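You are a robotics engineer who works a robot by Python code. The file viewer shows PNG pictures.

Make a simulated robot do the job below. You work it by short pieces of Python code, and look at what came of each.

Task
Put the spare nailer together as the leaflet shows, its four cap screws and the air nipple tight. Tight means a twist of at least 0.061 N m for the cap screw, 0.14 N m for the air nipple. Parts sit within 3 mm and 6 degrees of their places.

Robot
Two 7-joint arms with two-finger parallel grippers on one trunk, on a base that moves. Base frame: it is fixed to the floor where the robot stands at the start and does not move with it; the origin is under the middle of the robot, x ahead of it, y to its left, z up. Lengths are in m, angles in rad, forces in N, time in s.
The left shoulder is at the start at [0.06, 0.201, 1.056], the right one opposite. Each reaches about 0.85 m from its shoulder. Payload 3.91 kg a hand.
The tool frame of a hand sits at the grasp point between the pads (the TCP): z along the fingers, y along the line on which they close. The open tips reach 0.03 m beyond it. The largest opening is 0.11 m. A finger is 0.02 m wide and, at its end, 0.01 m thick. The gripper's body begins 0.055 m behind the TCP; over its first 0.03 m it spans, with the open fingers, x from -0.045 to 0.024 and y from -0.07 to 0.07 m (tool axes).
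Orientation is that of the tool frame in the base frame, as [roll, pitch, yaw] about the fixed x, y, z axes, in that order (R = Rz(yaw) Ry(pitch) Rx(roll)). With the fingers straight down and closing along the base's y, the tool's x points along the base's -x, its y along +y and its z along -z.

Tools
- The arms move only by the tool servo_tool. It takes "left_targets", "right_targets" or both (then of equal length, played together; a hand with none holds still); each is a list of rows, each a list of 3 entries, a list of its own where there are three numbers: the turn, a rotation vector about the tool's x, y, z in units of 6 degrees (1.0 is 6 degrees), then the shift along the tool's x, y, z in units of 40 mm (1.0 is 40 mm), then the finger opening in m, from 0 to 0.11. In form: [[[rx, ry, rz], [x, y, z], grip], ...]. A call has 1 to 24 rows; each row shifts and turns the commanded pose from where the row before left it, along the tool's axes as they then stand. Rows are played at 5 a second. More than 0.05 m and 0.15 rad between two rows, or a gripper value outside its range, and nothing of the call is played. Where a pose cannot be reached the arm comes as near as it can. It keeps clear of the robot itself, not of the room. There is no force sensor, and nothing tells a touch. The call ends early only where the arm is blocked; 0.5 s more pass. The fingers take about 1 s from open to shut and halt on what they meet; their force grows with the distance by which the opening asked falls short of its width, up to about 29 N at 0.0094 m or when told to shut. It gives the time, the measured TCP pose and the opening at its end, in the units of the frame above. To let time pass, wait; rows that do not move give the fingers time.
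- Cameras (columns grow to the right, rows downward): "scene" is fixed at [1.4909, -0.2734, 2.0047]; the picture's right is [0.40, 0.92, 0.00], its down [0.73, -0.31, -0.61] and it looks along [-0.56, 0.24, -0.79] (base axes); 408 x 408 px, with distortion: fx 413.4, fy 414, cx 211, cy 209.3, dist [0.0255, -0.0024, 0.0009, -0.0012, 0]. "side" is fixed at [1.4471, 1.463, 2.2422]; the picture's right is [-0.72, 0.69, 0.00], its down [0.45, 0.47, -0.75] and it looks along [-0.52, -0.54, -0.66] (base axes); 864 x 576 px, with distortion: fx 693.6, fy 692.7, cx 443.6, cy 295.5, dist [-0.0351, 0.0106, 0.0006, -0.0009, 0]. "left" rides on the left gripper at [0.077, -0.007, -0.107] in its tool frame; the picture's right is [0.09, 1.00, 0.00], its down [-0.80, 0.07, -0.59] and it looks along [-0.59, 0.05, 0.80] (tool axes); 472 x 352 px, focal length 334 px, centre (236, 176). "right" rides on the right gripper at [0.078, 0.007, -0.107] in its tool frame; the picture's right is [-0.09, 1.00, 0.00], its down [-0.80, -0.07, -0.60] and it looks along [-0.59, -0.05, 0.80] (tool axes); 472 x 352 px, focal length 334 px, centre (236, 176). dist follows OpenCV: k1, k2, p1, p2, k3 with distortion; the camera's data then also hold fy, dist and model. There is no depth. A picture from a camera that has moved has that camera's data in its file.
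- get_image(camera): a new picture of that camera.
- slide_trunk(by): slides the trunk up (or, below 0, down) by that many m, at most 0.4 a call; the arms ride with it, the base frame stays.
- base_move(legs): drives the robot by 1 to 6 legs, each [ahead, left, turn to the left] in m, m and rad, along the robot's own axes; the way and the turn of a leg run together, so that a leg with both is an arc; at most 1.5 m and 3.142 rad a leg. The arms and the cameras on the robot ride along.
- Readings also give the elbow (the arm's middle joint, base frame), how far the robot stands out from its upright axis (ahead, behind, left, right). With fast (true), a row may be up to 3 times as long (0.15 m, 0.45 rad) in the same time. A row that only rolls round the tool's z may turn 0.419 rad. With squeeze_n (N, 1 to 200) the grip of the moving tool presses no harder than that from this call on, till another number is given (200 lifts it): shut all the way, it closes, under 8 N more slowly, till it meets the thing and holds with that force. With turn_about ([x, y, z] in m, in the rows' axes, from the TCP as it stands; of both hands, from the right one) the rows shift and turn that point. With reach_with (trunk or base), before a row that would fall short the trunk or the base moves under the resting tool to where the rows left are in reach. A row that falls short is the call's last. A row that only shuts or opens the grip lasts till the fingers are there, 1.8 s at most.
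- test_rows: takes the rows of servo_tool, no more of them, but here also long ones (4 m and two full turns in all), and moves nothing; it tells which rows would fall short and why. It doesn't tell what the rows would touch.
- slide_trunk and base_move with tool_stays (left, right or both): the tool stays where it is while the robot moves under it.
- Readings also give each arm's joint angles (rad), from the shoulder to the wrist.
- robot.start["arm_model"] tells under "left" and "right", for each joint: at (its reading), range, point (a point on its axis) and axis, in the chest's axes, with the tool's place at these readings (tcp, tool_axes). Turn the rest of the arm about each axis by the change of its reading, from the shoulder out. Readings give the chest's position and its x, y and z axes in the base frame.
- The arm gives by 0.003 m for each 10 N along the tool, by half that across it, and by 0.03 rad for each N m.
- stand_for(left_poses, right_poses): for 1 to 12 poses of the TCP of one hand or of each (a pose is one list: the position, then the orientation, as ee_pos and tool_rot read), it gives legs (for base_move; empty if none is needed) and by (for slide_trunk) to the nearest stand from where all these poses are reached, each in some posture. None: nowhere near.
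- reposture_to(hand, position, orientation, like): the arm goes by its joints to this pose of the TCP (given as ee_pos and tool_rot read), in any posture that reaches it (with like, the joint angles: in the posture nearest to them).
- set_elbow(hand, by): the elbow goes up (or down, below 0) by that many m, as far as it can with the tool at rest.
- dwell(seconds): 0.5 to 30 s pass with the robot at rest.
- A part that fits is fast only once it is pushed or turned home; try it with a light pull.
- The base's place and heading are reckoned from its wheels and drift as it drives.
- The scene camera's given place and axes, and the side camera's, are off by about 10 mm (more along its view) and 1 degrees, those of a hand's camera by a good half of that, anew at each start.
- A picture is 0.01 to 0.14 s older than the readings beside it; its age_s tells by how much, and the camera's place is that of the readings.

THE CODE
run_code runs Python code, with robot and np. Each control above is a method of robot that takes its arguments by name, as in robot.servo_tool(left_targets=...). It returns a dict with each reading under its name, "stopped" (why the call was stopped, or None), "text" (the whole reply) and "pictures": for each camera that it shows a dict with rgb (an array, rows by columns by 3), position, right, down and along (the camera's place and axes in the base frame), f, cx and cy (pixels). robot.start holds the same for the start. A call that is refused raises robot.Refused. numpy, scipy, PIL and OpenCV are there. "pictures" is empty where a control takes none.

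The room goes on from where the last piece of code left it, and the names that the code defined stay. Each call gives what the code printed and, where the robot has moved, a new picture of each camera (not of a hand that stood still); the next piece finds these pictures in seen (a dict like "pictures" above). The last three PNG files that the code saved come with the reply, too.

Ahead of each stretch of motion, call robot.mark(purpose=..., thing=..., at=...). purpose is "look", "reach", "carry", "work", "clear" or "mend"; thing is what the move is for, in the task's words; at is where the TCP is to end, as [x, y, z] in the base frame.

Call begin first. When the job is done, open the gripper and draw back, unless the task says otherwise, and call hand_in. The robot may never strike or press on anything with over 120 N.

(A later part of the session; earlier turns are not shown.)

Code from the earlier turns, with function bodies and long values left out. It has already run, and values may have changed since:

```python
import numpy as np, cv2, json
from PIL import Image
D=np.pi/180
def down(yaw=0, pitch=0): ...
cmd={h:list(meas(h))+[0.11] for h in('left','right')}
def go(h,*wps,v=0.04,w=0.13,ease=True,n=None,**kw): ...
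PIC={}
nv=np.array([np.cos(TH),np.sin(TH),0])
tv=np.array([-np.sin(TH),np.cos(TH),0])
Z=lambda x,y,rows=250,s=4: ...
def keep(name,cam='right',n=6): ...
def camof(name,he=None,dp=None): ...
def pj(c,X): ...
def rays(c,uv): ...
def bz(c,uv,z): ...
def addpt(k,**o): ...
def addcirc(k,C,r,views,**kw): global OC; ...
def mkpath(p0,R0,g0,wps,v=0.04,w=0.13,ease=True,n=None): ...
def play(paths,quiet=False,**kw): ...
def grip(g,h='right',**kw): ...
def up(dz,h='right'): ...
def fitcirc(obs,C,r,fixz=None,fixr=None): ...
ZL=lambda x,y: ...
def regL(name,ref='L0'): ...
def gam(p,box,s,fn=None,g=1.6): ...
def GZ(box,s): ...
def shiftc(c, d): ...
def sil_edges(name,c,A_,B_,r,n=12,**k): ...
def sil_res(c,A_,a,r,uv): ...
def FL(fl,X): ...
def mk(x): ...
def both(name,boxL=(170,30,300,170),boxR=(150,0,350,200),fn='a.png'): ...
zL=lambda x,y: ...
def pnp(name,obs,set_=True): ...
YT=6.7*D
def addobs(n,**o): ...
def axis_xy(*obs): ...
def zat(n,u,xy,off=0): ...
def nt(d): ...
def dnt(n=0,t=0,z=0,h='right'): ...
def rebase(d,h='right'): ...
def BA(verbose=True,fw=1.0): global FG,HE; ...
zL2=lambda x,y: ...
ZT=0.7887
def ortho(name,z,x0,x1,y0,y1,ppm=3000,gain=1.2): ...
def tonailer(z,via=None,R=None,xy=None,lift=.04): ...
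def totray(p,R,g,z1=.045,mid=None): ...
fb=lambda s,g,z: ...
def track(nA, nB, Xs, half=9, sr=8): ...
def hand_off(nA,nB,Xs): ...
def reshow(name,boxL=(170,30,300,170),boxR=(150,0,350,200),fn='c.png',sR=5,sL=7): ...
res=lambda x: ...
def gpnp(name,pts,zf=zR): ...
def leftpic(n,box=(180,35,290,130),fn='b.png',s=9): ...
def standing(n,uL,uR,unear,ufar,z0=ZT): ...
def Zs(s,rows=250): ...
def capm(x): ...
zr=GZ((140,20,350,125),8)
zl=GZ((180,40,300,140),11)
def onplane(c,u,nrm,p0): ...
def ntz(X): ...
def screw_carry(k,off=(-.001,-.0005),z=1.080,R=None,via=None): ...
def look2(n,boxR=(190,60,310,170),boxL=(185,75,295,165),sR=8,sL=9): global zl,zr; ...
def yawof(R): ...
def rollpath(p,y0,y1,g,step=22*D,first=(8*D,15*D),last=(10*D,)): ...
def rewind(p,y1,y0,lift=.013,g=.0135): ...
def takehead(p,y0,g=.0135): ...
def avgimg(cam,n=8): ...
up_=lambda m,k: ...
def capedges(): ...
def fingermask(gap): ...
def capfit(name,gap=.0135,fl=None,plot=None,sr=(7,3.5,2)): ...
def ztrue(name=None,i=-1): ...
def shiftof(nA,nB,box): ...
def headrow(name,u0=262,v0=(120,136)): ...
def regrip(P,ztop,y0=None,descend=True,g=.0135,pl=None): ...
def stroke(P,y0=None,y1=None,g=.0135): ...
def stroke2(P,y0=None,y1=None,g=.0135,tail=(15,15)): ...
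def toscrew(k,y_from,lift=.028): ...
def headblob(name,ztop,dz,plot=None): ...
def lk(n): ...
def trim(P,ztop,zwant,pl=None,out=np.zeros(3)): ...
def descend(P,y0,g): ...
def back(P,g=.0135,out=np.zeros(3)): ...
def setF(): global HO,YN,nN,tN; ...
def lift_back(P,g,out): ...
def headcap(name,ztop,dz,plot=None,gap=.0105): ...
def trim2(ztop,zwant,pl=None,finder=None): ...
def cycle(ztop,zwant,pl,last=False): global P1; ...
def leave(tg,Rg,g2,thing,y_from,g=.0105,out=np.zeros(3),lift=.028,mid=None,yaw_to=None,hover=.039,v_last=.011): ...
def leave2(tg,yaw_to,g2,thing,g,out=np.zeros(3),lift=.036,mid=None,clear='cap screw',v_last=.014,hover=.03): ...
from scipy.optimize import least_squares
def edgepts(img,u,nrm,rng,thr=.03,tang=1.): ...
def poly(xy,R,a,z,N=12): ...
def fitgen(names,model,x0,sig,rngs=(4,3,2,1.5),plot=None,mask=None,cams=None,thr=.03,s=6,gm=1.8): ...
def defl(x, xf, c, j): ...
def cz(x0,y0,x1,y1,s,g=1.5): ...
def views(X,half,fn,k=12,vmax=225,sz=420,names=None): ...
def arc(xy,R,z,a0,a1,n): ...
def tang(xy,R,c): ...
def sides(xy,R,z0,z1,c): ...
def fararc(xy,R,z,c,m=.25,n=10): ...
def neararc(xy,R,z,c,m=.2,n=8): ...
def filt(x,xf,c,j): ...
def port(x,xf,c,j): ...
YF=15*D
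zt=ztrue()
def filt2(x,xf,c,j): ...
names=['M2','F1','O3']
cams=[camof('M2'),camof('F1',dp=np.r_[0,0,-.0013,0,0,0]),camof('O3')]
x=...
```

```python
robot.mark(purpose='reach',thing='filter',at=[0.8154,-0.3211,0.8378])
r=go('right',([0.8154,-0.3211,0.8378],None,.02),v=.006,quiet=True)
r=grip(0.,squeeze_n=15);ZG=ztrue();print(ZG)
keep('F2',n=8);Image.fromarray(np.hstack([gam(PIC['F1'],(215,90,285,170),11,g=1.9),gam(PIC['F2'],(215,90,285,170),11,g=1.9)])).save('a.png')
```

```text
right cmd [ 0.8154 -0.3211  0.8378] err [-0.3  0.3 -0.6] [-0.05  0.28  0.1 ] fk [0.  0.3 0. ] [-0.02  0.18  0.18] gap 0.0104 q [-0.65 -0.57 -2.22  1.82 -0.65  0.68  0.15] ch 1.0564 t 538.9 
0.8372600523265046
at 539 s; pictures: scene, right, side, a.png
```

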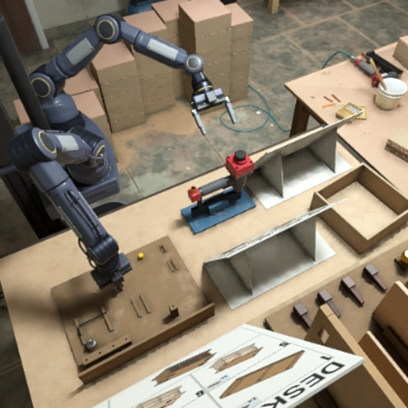

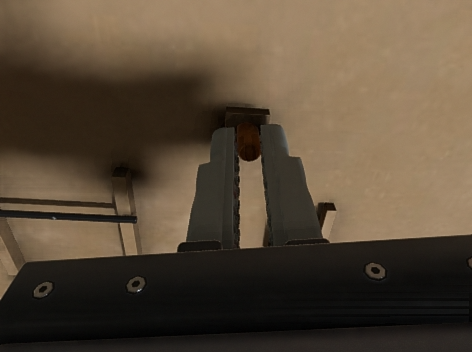

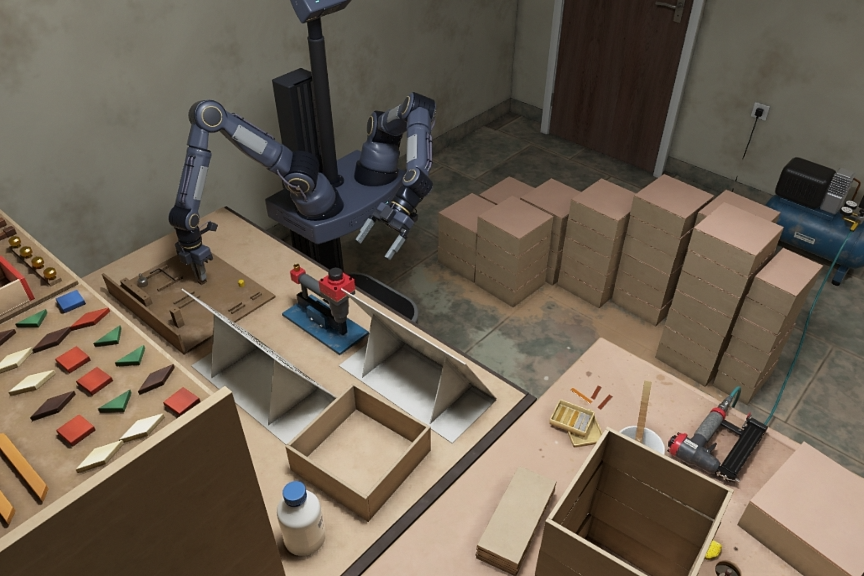

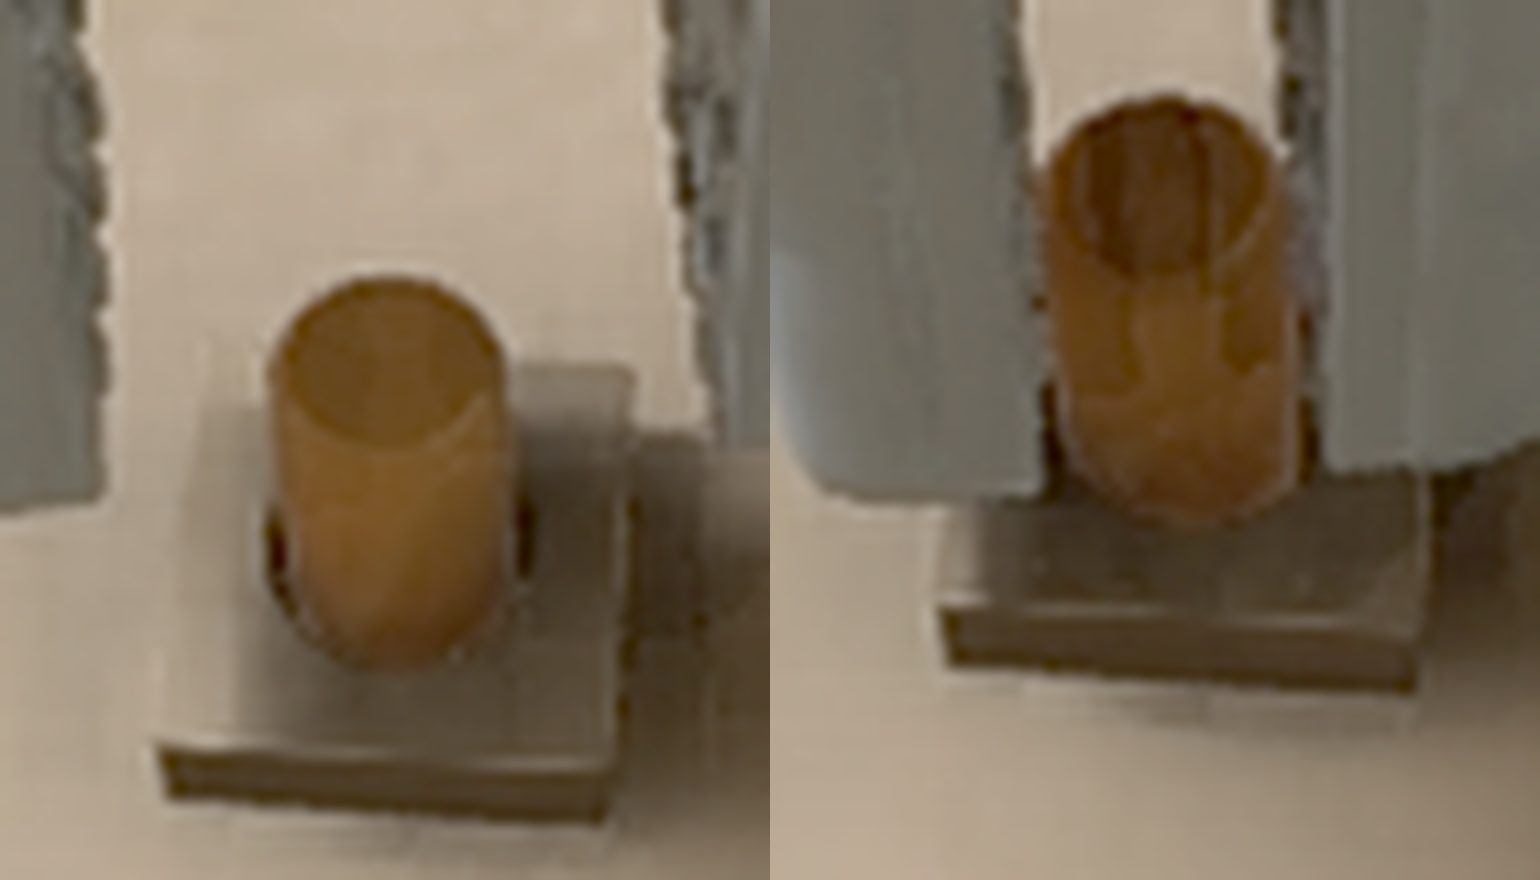

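```python
YP=55*D;PT=np.array([0.650,0.016,0.965])
robot.mark(purpose='carry',thing='filter',at=[0.650,0.016,0.997])
r=go('right',(dnt(0,0,30),None),([0.735,-0.15,1.0],down(40*D)),([0.652,0.012,1.045],down(YP)),([0.650,0.016,1.0206],None),v=[.014,.045,.04,.011])
print(ztrue())
look2('F3',boxR=(200,70,300,170),sR=8,boxL=(0,25,75,115),sL=10)
```

```text
right cmd [0.65   0.016  1.0206] err [ 0.6  0.2 -0.4] [0.01 0.11 0.15] fk [ 0.3 -1.1  0.6] [0.11 0.07 0.16] gap 0.0104 q [-0.08  0.1  -0.77  1.77 -0.22  1.08  0.14] ch 1.0565 t 543.2 
1.0204977224557872
left shift [-0.3067  0.1773] split 800
at 543 s; pictures: scene, right, side, a.png
```

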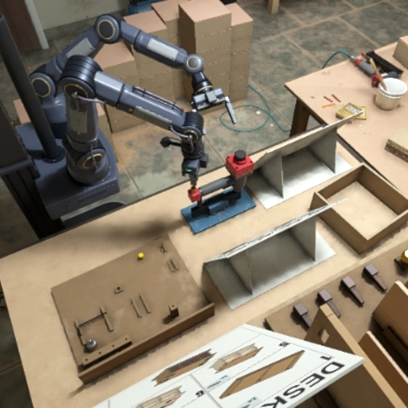

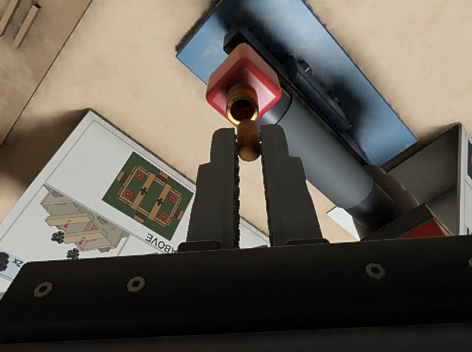

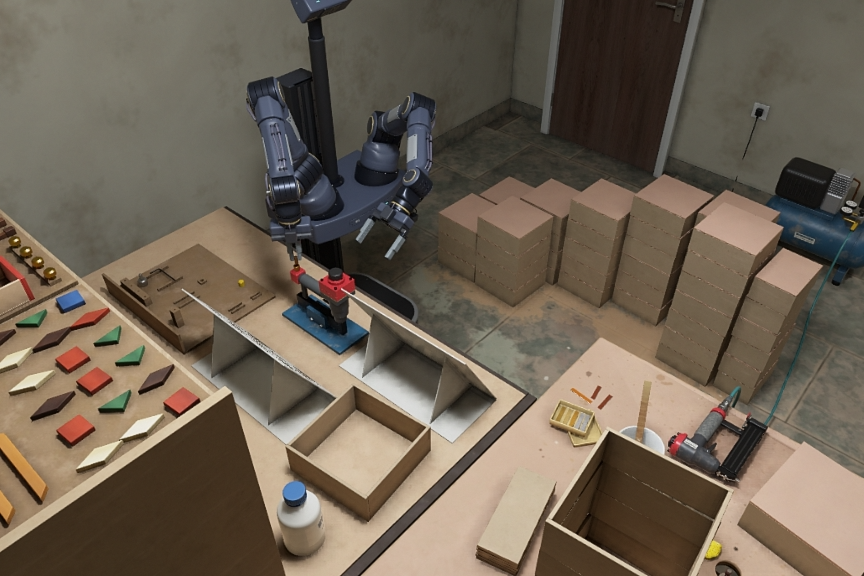

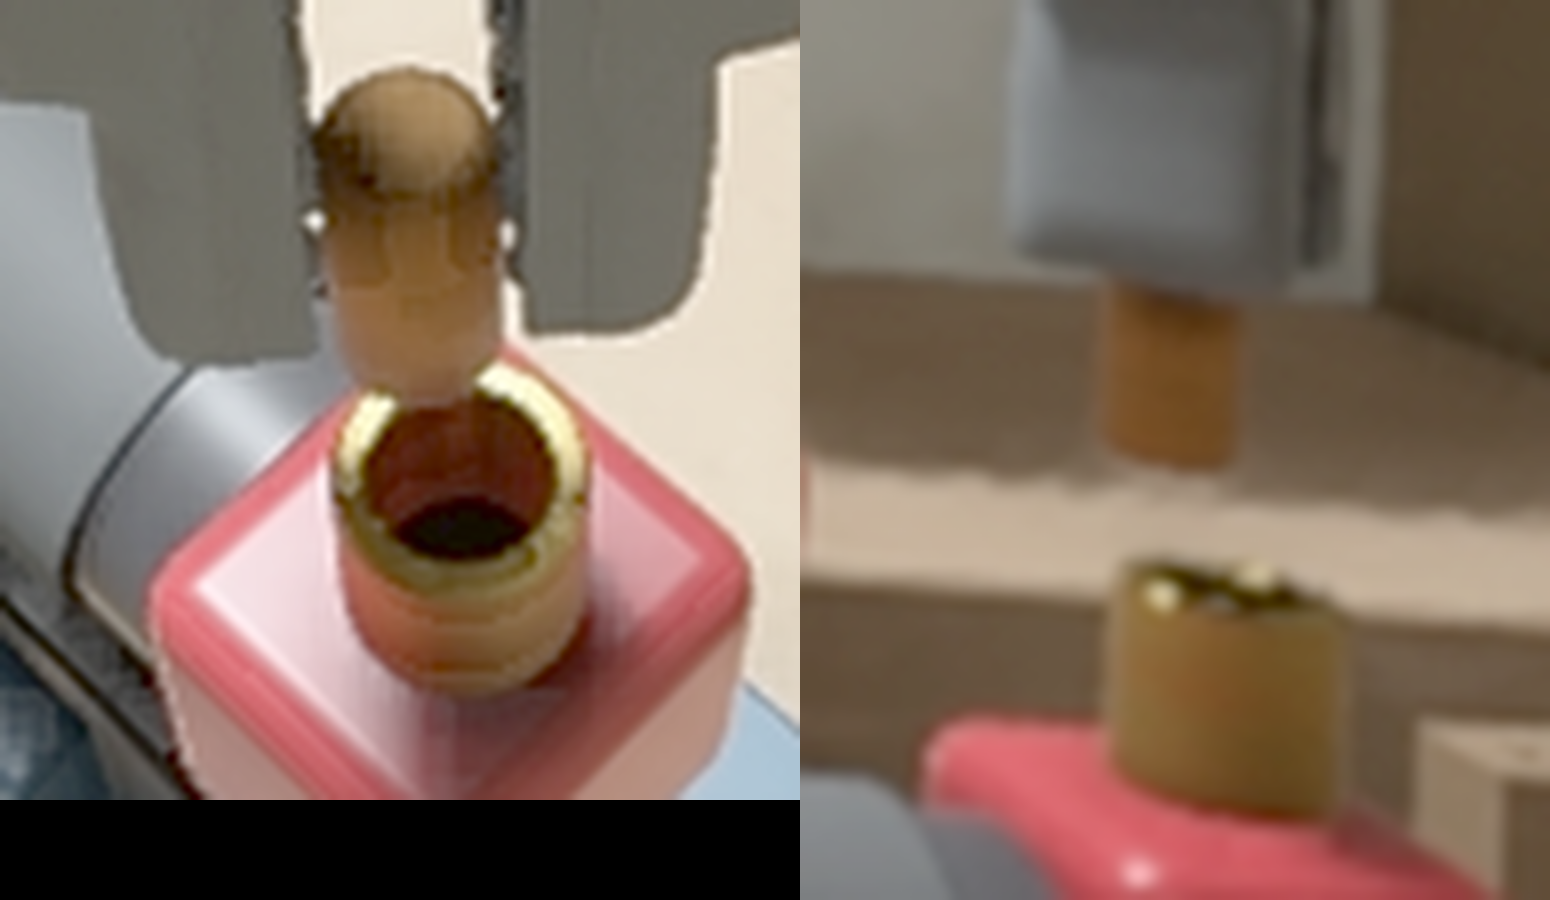

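```python
def portR(x,xf,c,j):
    R,z1,z0,ri=x[:4];xy=x[4:6];a,b=tang(xy,R,c)
    return sides(xy,R,z0+.001,z1-.001,c)+neararc(xy,R,z0,c)+arc(xy,ri,z1,a-2.2,a+2.2,12)+arc(xy,R-.0002,z1-.0002,a+b,a+b+.7,2)+arc(xy,R-.0002,z1-.0002,a-b-.7,a-b,2)
def filtR(x,xf,c,j):
    R,z1=x[:2];xy=x[2:4]
    return sides(xy,R,z1-.024,z1-.009,c)+fararc(xy,R-.0003,z1-.0003,c,m=.5)+neararc(xy,R-.0003,z1-x[4]+.0003,c)
c=camof('F3');zt=cmd['right'][0][2]
g=bz(c,zr(461,478),.965);print(g)
xp=fitgen(['F3'],portR,[.0084,.965,.9478,.0064,*g[:2]],[.0005,.0002,.002,.0005,.003,.003],plot='a.png',rngs=(3,2,1.5,1.2));print('port',np.round(xp,4))
xf_=fitgen(['F3'],filtR,[.0055,zt-.0238,*cmd['right'][0][:2],.0248],[.0003,.0002,.002,.002,.002],plot='b.png',rngs=(3,2,1.5,1.2));print('filter',np.round(xf_,4))
cl=camof('LF3');print(cl[0])
def lat(cl,u,X):
    v=rays(cl,np.array(u))[0];d=X[:2]-cl[0][:2];e=np.array([-d[1],d[0]])/np.linalg.norm(d);s=d@d/(v[:2]@d);Q=cl[0]+v*s;return (Q[:2]-X[:2])@e,Q[2],e
P=np.r_[xp[4:6],.965];Fq=np.r_[xf_[2:4],0]
for nm,u,X in [('filter mid',zl(1173,380),Fq),('filter bot',zl(1172,458),Fq),('port mid',zl(1226,700),P),('port top',zl(1231,590),P)]: print(nm,lat(cl,u,X))
```

```text
[0.6482 0.0096 0.965 ]
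n 49 inl 45
port [0.0088 0.965  0.9472 0.0064 0.6485 0.0099]
n 30 inl 27
filter [0.0055 0.9968 0.6503 0.0167 0.0252]
[0.3332 0.1574 1.0502]
filter mid (np.float64(-0.0020115700537705196), np.float64(0.9801269390113327), array([0.4054, 0.9141]))
filter bot (np.float64(-0.0022440680970517496), np.float64(0.9733188200547843), array([0.4054, 0.9141]))
port mid (np.float64(-0.00020564902073507774), np.float64(0.9530029419462097), array([0.4238, 0.9058]))
port top (np.float64(-0.00015213023732181454), np.float64(0.9625779978558474), array([0.4238, 0.9058]))
at 543 s; pictures: a.png, b.png
```

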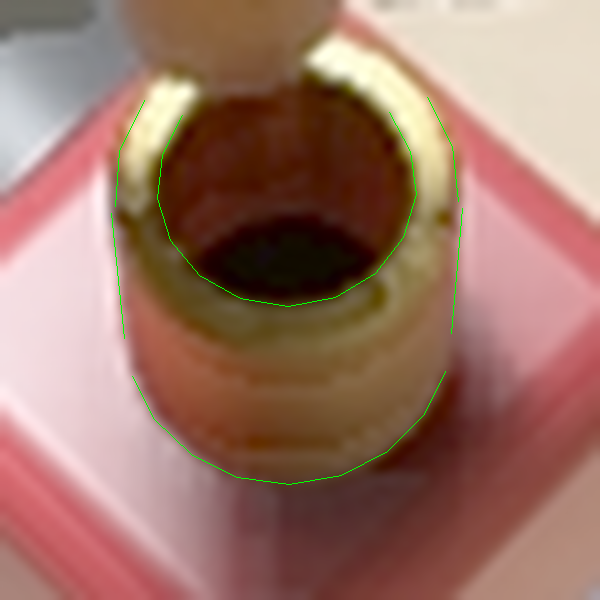

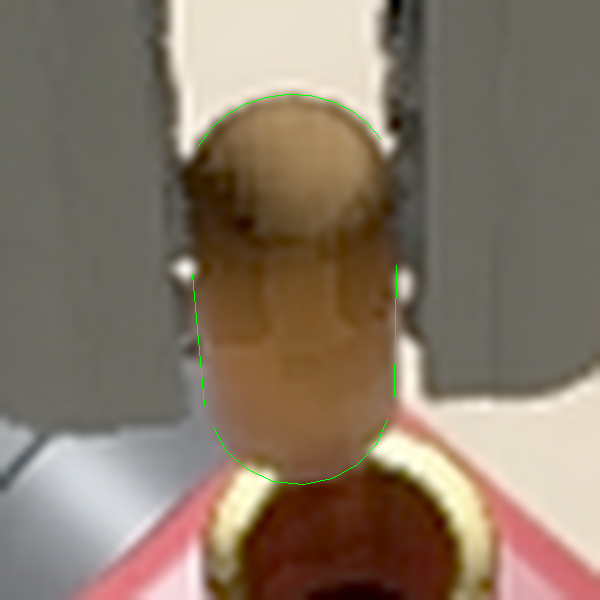

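```python
p=cmd['right'][0]+np.array([-.8,-5.1,-7.2])*1e-3
r=go('right',(p,None),v=.003)
print(ztrue())
look2('F4',boxR=(200,70,300,170),sR=8,boxL=(0,25,75,115),sL=10)
c=camof('F4');zt=cmd['right'][0][2]
xp=fitgen(['F4'],portR,[.0087,.961,.9435,.0064,.6495,.0114],[.0005,.0002,.002,.0005,.003,.003],plot='b.png',rngs=(3,2,1.5,1.2));print('port',np.round(xp,4))
print('filter',cmd['right'][0][:2]+[.0003,.0007])
```

```text
right cmd [0.6492 0.0109 1.0134] err [-1.  -0.6  0. ] [0.02 0.23 0.09] fk [-0.5 -1.8  0.6] [0.08 0.09 0.07] gap 0.0104 q [-0.08  0.1  -0.77  1.8  -0.23  1.05  0.14] ch 1.0565 t 544.4 
1.0135109143352024
left shift [-0.3137  0.1876] split 800
n 52 inl 44
port [0.0089 0.961  0.9418 0.0067 0.6509 0.0119]
filter [0.6495 0.0116]
at 544 s; pictures: scene, right, side, a.png, b.png
```

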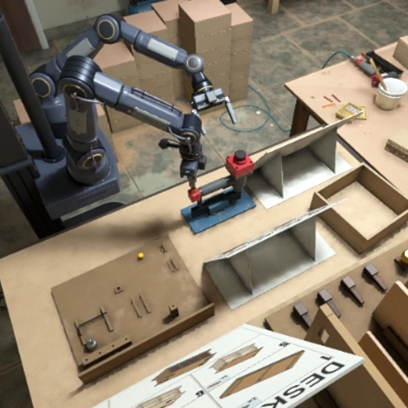

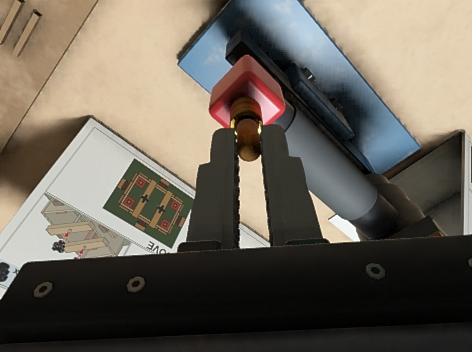

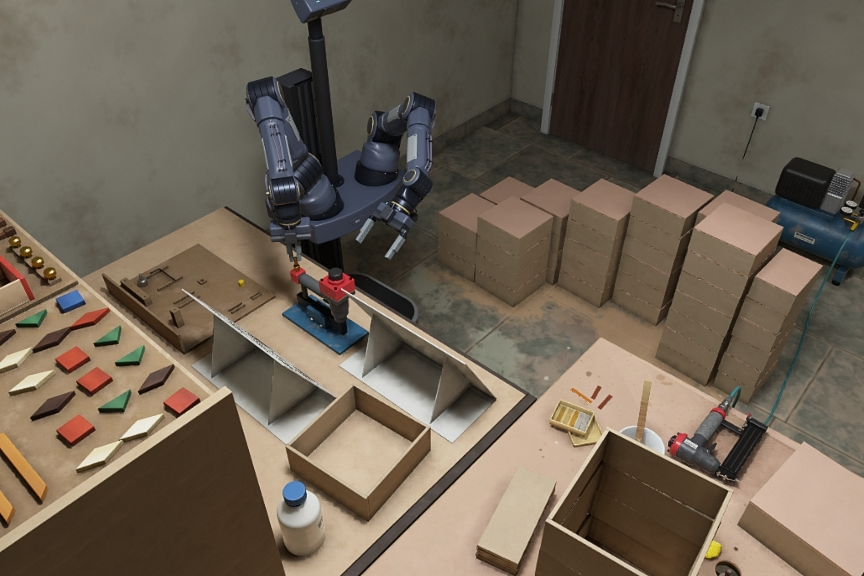

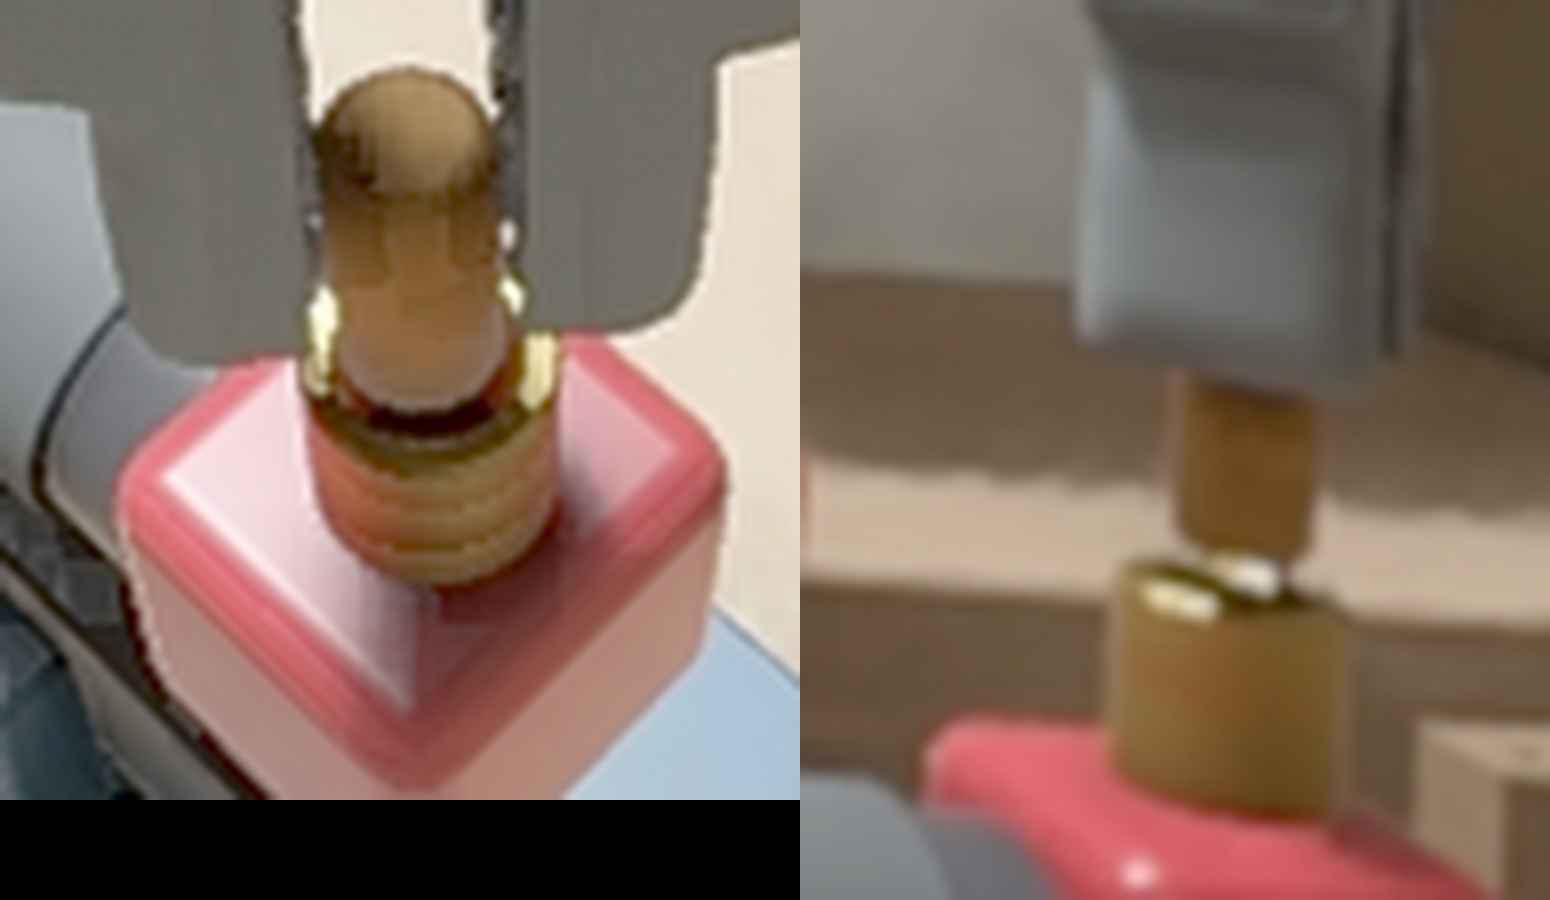

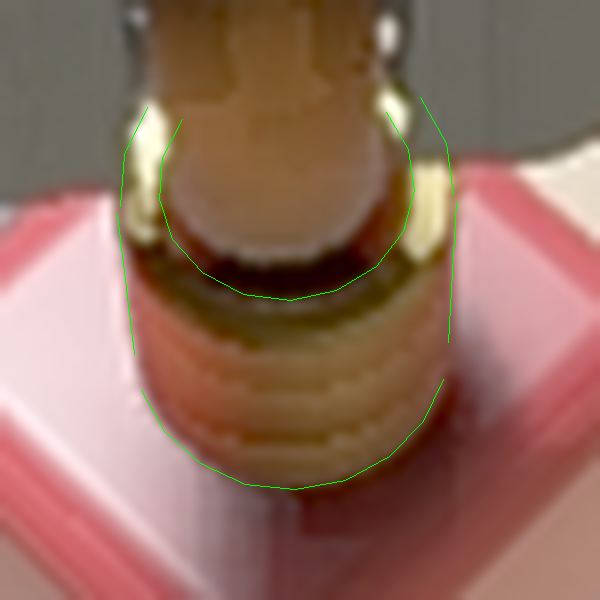

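```python
p=cmd['right'][0]+np.array([1.0,.2,0])*1e-3
r=go('right',(p+[0,0,-.002],None),([p[0],p[1],0.9930],None),v=[.002,.005])
print(ztrue())
look2('F5',boxR=(200,70,300,170),sR=8,boxL=(0,25,75,115),sL=10)
print(shiftof('F4','F5',(238,140,262,165)))
```

```text
right cmd [0.6502 0.0111 0.993 ] err [-0.2 -0.4 -0.1] [0.02 0.23 0.09] fk [-0.8 -2.2  0.8] [0.01 0.11 0.12] gap 0.0104 q [-0.05  0.14 -0.78  1.83 -0.2   0.99  0.11] ch 1.0565 t 545.9 
0.9931721237283881
left shift [-0.2885  0.1812] split 800
(array([-0.25,  0.1 ]), 0.949)
at 546 s; pictures: scene, right, side, a.png
```

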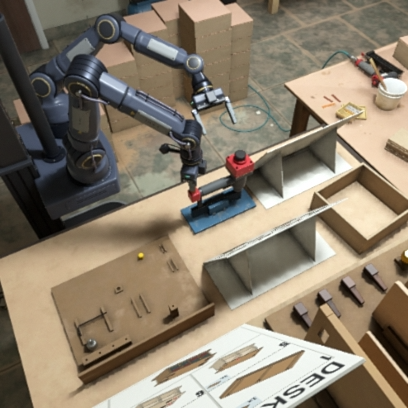

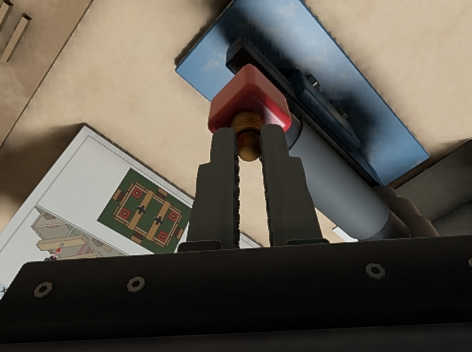

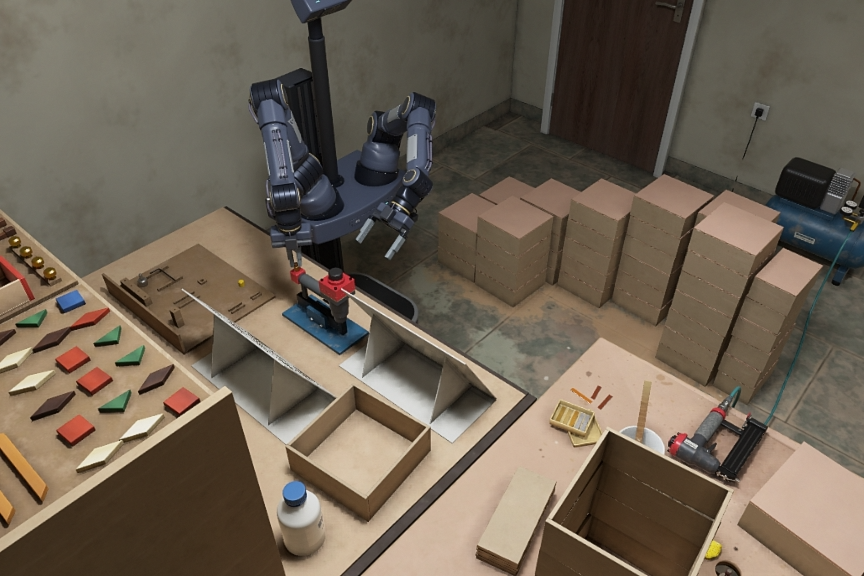

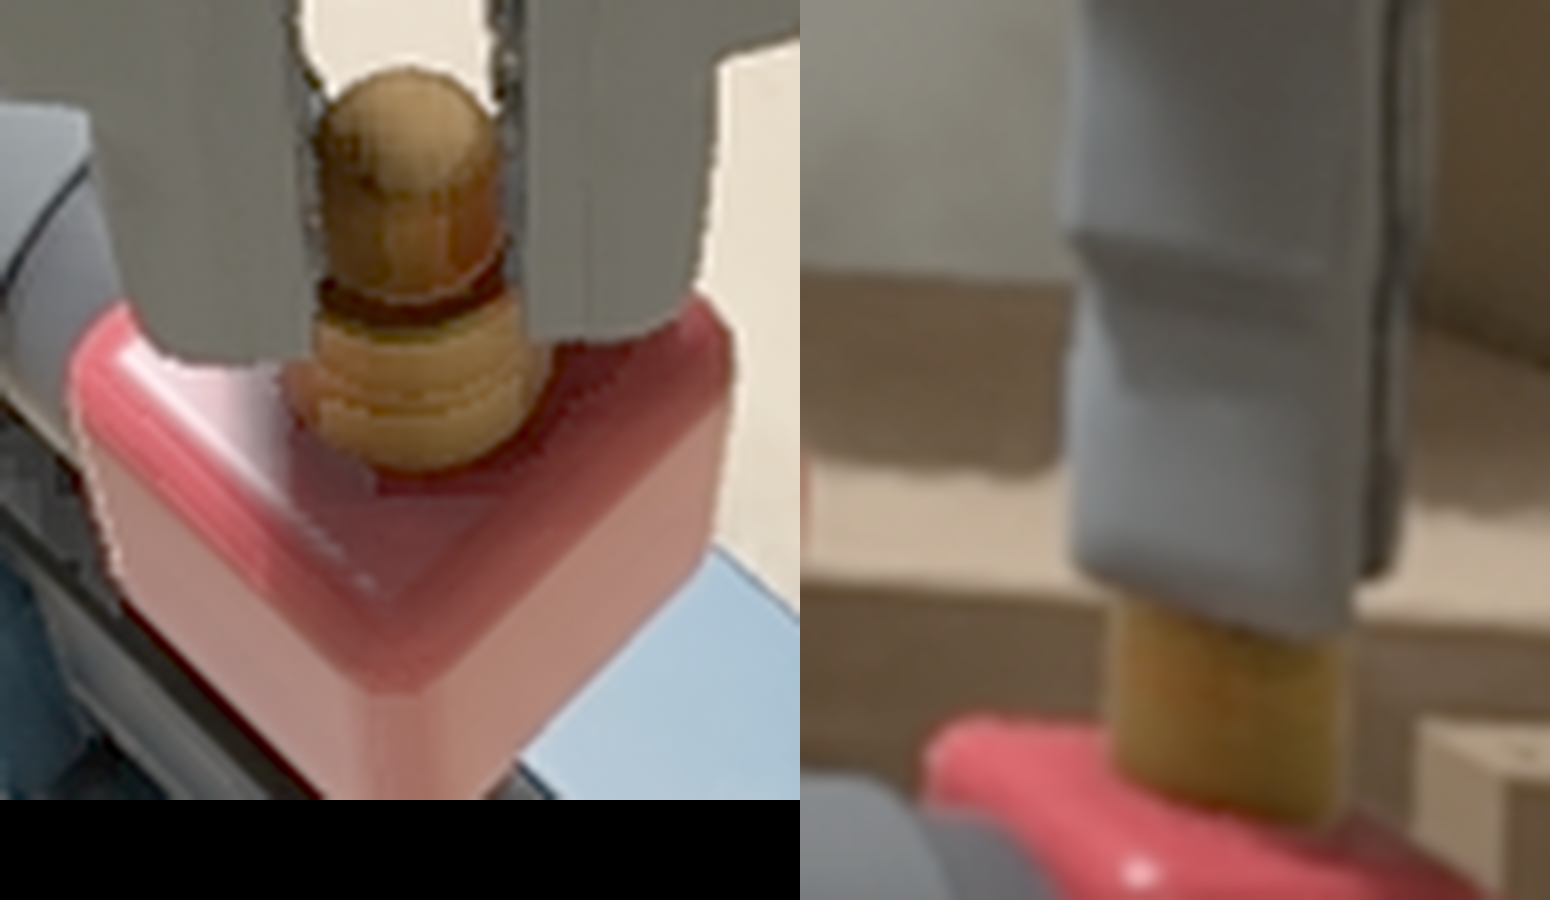

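```python
def nip(x,xf,c,j):
    R1,R2,a,z1,z2,rs,z3=x[:7];xy=x[7+2*j:9+2*j];S=[];xyf=xf[7+2*j:9+2*j]
    T=poly(xy,R1,a,z1);M=poly(xy,R2,a,z2);B=poly(xy,R2,a,ZT);v=c[0][:2]-xyf
    for k in range(12):
        an=xf[2]+(k+.5)*np.pi/6;cs=(v@[np.cos(an),np.sin(an)]-xf[1])/np.linalg.norm(v)
        if cs>-.6: S.append((T[k],T[k+1]))
        if cs>.15: S.append((B[k],B[k+1]))
        if -.75<cs: S.append((M[k],M[k+1]))
    S+=sides(xy,rs,z1+.001,z3-.001,c)+neararc(xy,rs,z1,c)+fararc(xy,rs-.0003,z3-.0003,c)
    return S
names=['W1','W3','W5','W7']
for a0 in (0,10,20):
    x=fitgen(names,nip,[.012,.0143,a0*D,.815,.8125,.0054,.835]+[.963,-.4385]*4,[.003,.003,.3,.004,.004,.001,.004]+[.003]*8,plot='b%d.png'%a0,rngs=(5,4,3,2,1.5));print(np.round(x,4),x[2]/D)
```

```text
n 523 inl 311
[ 0.0118  0.0129 -0.3278  0.8151  0.8155  0.0054  0.8328  0.9598 -0.4401  0.9598 -0.4393  0.9594 -0.4386  0.963  -0.4384] -18.782302976123088
n 533 inl 350
[ 0.0118  0.0122  0.1703  0.8161  0.8171  0.0053  0.8346  0.9597 -0.4396  0.9595 -0.4387  0.9587 -0.4377  0.963  -0.4383] 9.755670205894925
n 526 inl 359
[ 0.0118  0.0119  0.1758  0.8168  0.8171  0.0053  0.8353  0.9595 -0.4393  0.9593 -0.4383  0.9585 -0.4374  0.9625 -0.4382] 10.070704199899051
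at 546 s; pictures: none, as the robot has not moved
```

```python
BXS={'W1':(30,5,110,85),'W5':(92,10,172,90),'W7':(180,0,260,80),'W3':(8,15,88,95)}
Image.fromarray(np.hstack([gam(PIC[n],BXS[n],11,g=1.3) for n in ('W1','W5')])).save('a.png')
Image.fromarray(np.hstack([gam(PIC[n],BXS[n],11,g=1.3) for n in ('W3','W7')])).save('b.png')
Image.fromarray(cv2.resize(PIC['W1']['rgb'][:250][::-1,::-1].copy(),None,fx=3,fy=3,interpolation=cv2.INTER_LANCZOS4)).save('c.png')
```

```text
at 546 s; pictures: a.png, b.png, c.png
```

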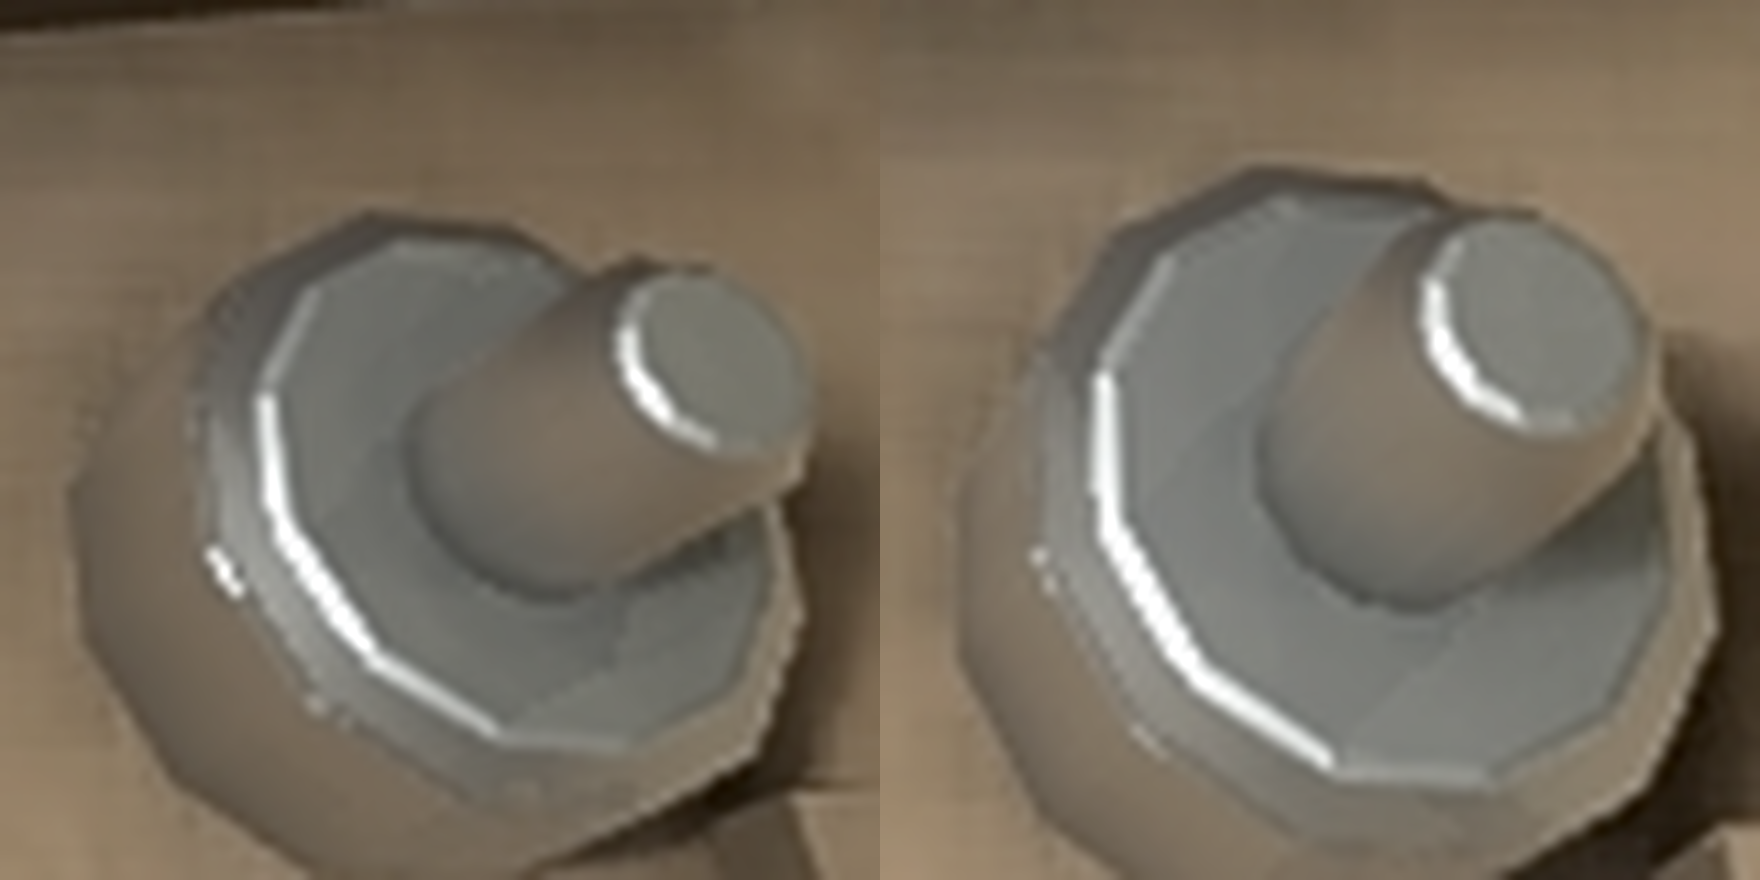

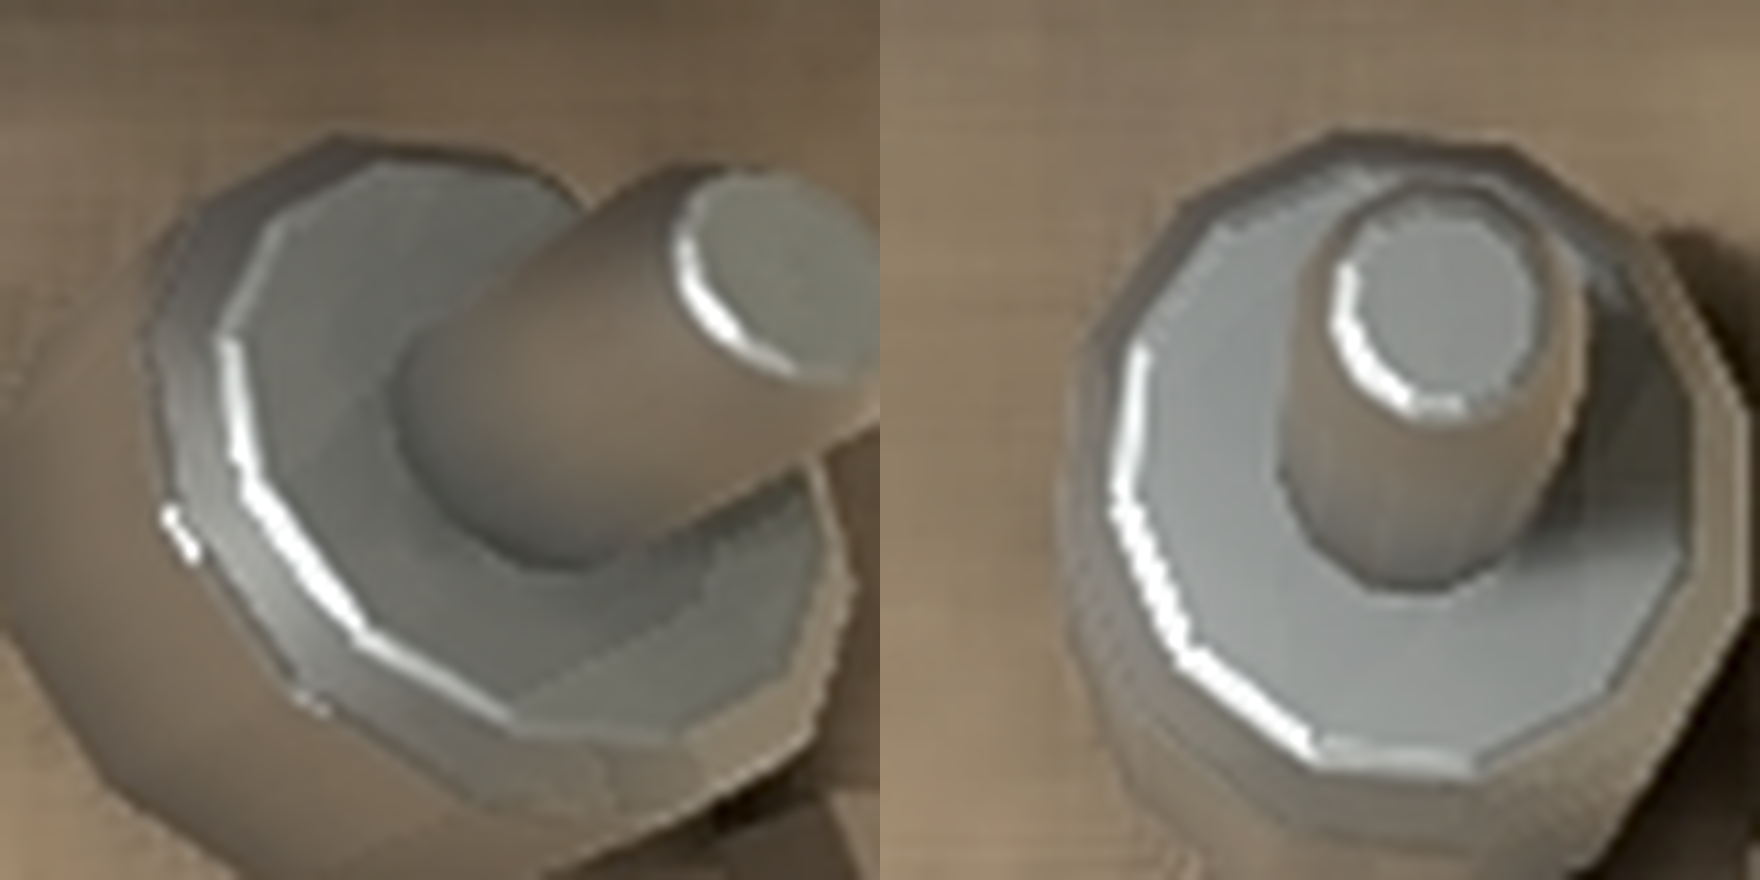

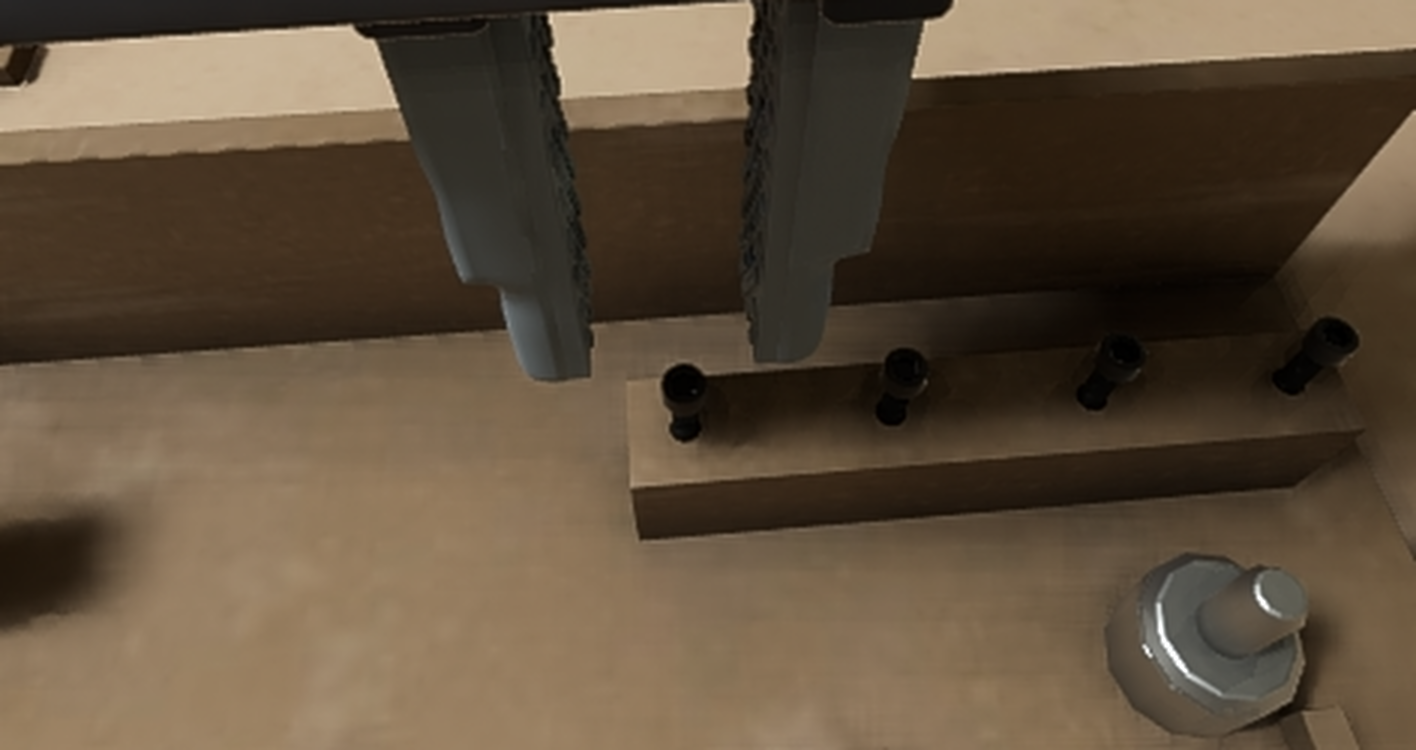

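```python
obs={'W1':dict(T=[(398,242),(312,285),(265,398),(278,530),(372,658),(503,740),(630,750),(728,690),(772,565)],M=[(372,212),(505,224),(270,260),(205,318+60),(212,550),(318,705),(757,748),(805,612)],B=[(70,492),(82,630),(172,775)],S=[(716,362)]),
 'W5':dict(T=[(1278,205),(1168,258),(1103,378),(1105,530),(1195,678),(1338,770),(1490,778),(1615,705),(1668,570)],M=[(1258,167),(1420,180),(1115,238),(1648,780),(1718,622),(1692,448),(1038,552),(1140,735)],B=[(958,505),(958,650),(1040,795)],S=[(1535,325)]),
 'W3':dict(T=[(375,165),(280,218),(228,340),(250,490),(360,630),(512,722),(678,738),(787,668),(825,535)],M=[(337,135),(497,152),(812,735),(855,585),(170,510),(300,695)],B=[(105,780)],S=[]),
 'W7':dict(T=[(1350,178),(1215,232),(1140,345),(1118,500),(1182,655),(1315,765),(1478,770),(1612,690),(1685,552),(1690,392)],M=[(1335,130),(1508,147),(1185,207),(1088,345),(1650,248),(1748,410),(1748,595)],B=[],S=[(1440,315)])}
obs['W1']['M'].remove((205,378));obs['W1']['M'].remove((270,260))
names=list(obs)
def resn(x):
    o=[]
    for j,n in enumerate(names):
        c=camof(n);z=GZ(BXS[n],11);off=880 if n in('W5','W7') else 0;xy=x[6+2*j:8+2*j]
        for k,P in dict(T=poly(xy,x[0],x[2],x[3]),M=poly(xy,x[1],x[2],x[4]),B=poly(xy,x[1],x[2],ZT),S=np.array([[*xy,x[5]]])).items():
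            U=pj(c,P)
            for u in obs[n][k]:
                d=U-z(u[0]-off,u[1]);o+=list(d[np.argmin((d**2).sum(1))])
    return np.array(o)
so=least_squares(resn,[.0118,.014,10*D,.8165,.813,.835]+[.9595,-.439]*3+[.9625,-.4382],x_scale=1e-3,loss='soft_l1',f_scale=.5);print(np.round(so.x,4),so.x[2]/D,so.fun.std())
c=camof('W1');zz=lambda x,y:Z(x,y,250,3)
for nm,u,z in [('rail',(1300,713),.7967),('rail',(1338,708),.7967),('block',(1295,487),ZT),('block',(640,540),ZT)]:
    X=bz(c,np.array(zz(*u)),z);d=X[:2]-so.x[6:8];print(nm,X,d@nv[:2]*1e3,d@tv[:2]*1e3)
```

```text
[ 0.012   0.0145  0.1891  0.8106  0.8079  0.8313  0.9608 -0.442   0.9602 -0.4397  0.9609 -0.4415  0.9589 -0.4428] 10.833768859632597 0.528759064421826
rail [ 0.9494 -0.4584  0.7967] -13.15151919462154 -15.073598794664266
rail [ 0.9504 -0.4658  0.7967] -12.976224934239404 -22.504069561989837
block [ 0.9961 -0.4765  0.7887] 31.291459925710683 -38.21319111282856
block [ 0.9813 -0.3341  0.7887] 32.33485385310784 104.90233025047827
at 546 s; pictures: none, as the robot has not moved
```

```python
PSI_=yawof(cmd['right'][1]);YNp=25.8*D
r=leave2([0.9605,-0.4415,0.848],YNp,.04,'air nipple',.021,lift=.024,mid=[([0.76,-0.15,1.0],.4),([0.925,-0.395,0.925],.95)],clear='filter',hover=.03)
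look2('N1',boxR=(200,70,300,170),sR=8,boxL=(0,25,75,115),sL=10)
zt=ztrue();print(zt)
```

```text
right cmd [ 0.9605 -0.4415  0.848 ] err [-0.1  0.7 -1.5] [-0.11  0.14  0.25] fk [-0.3 -0.4  0.3] [ 0.01 -0.01  0.11] gap 0.0408 q [ 1.62  0.89 -0.86  1.04  0.89  1.2  -1.16] ch 1.0557 t 551.5 
left shift [-0.2329  0.1512] split 800
0.8467885803377453
at 552 s; pictures: scene, right, side, a.png
```

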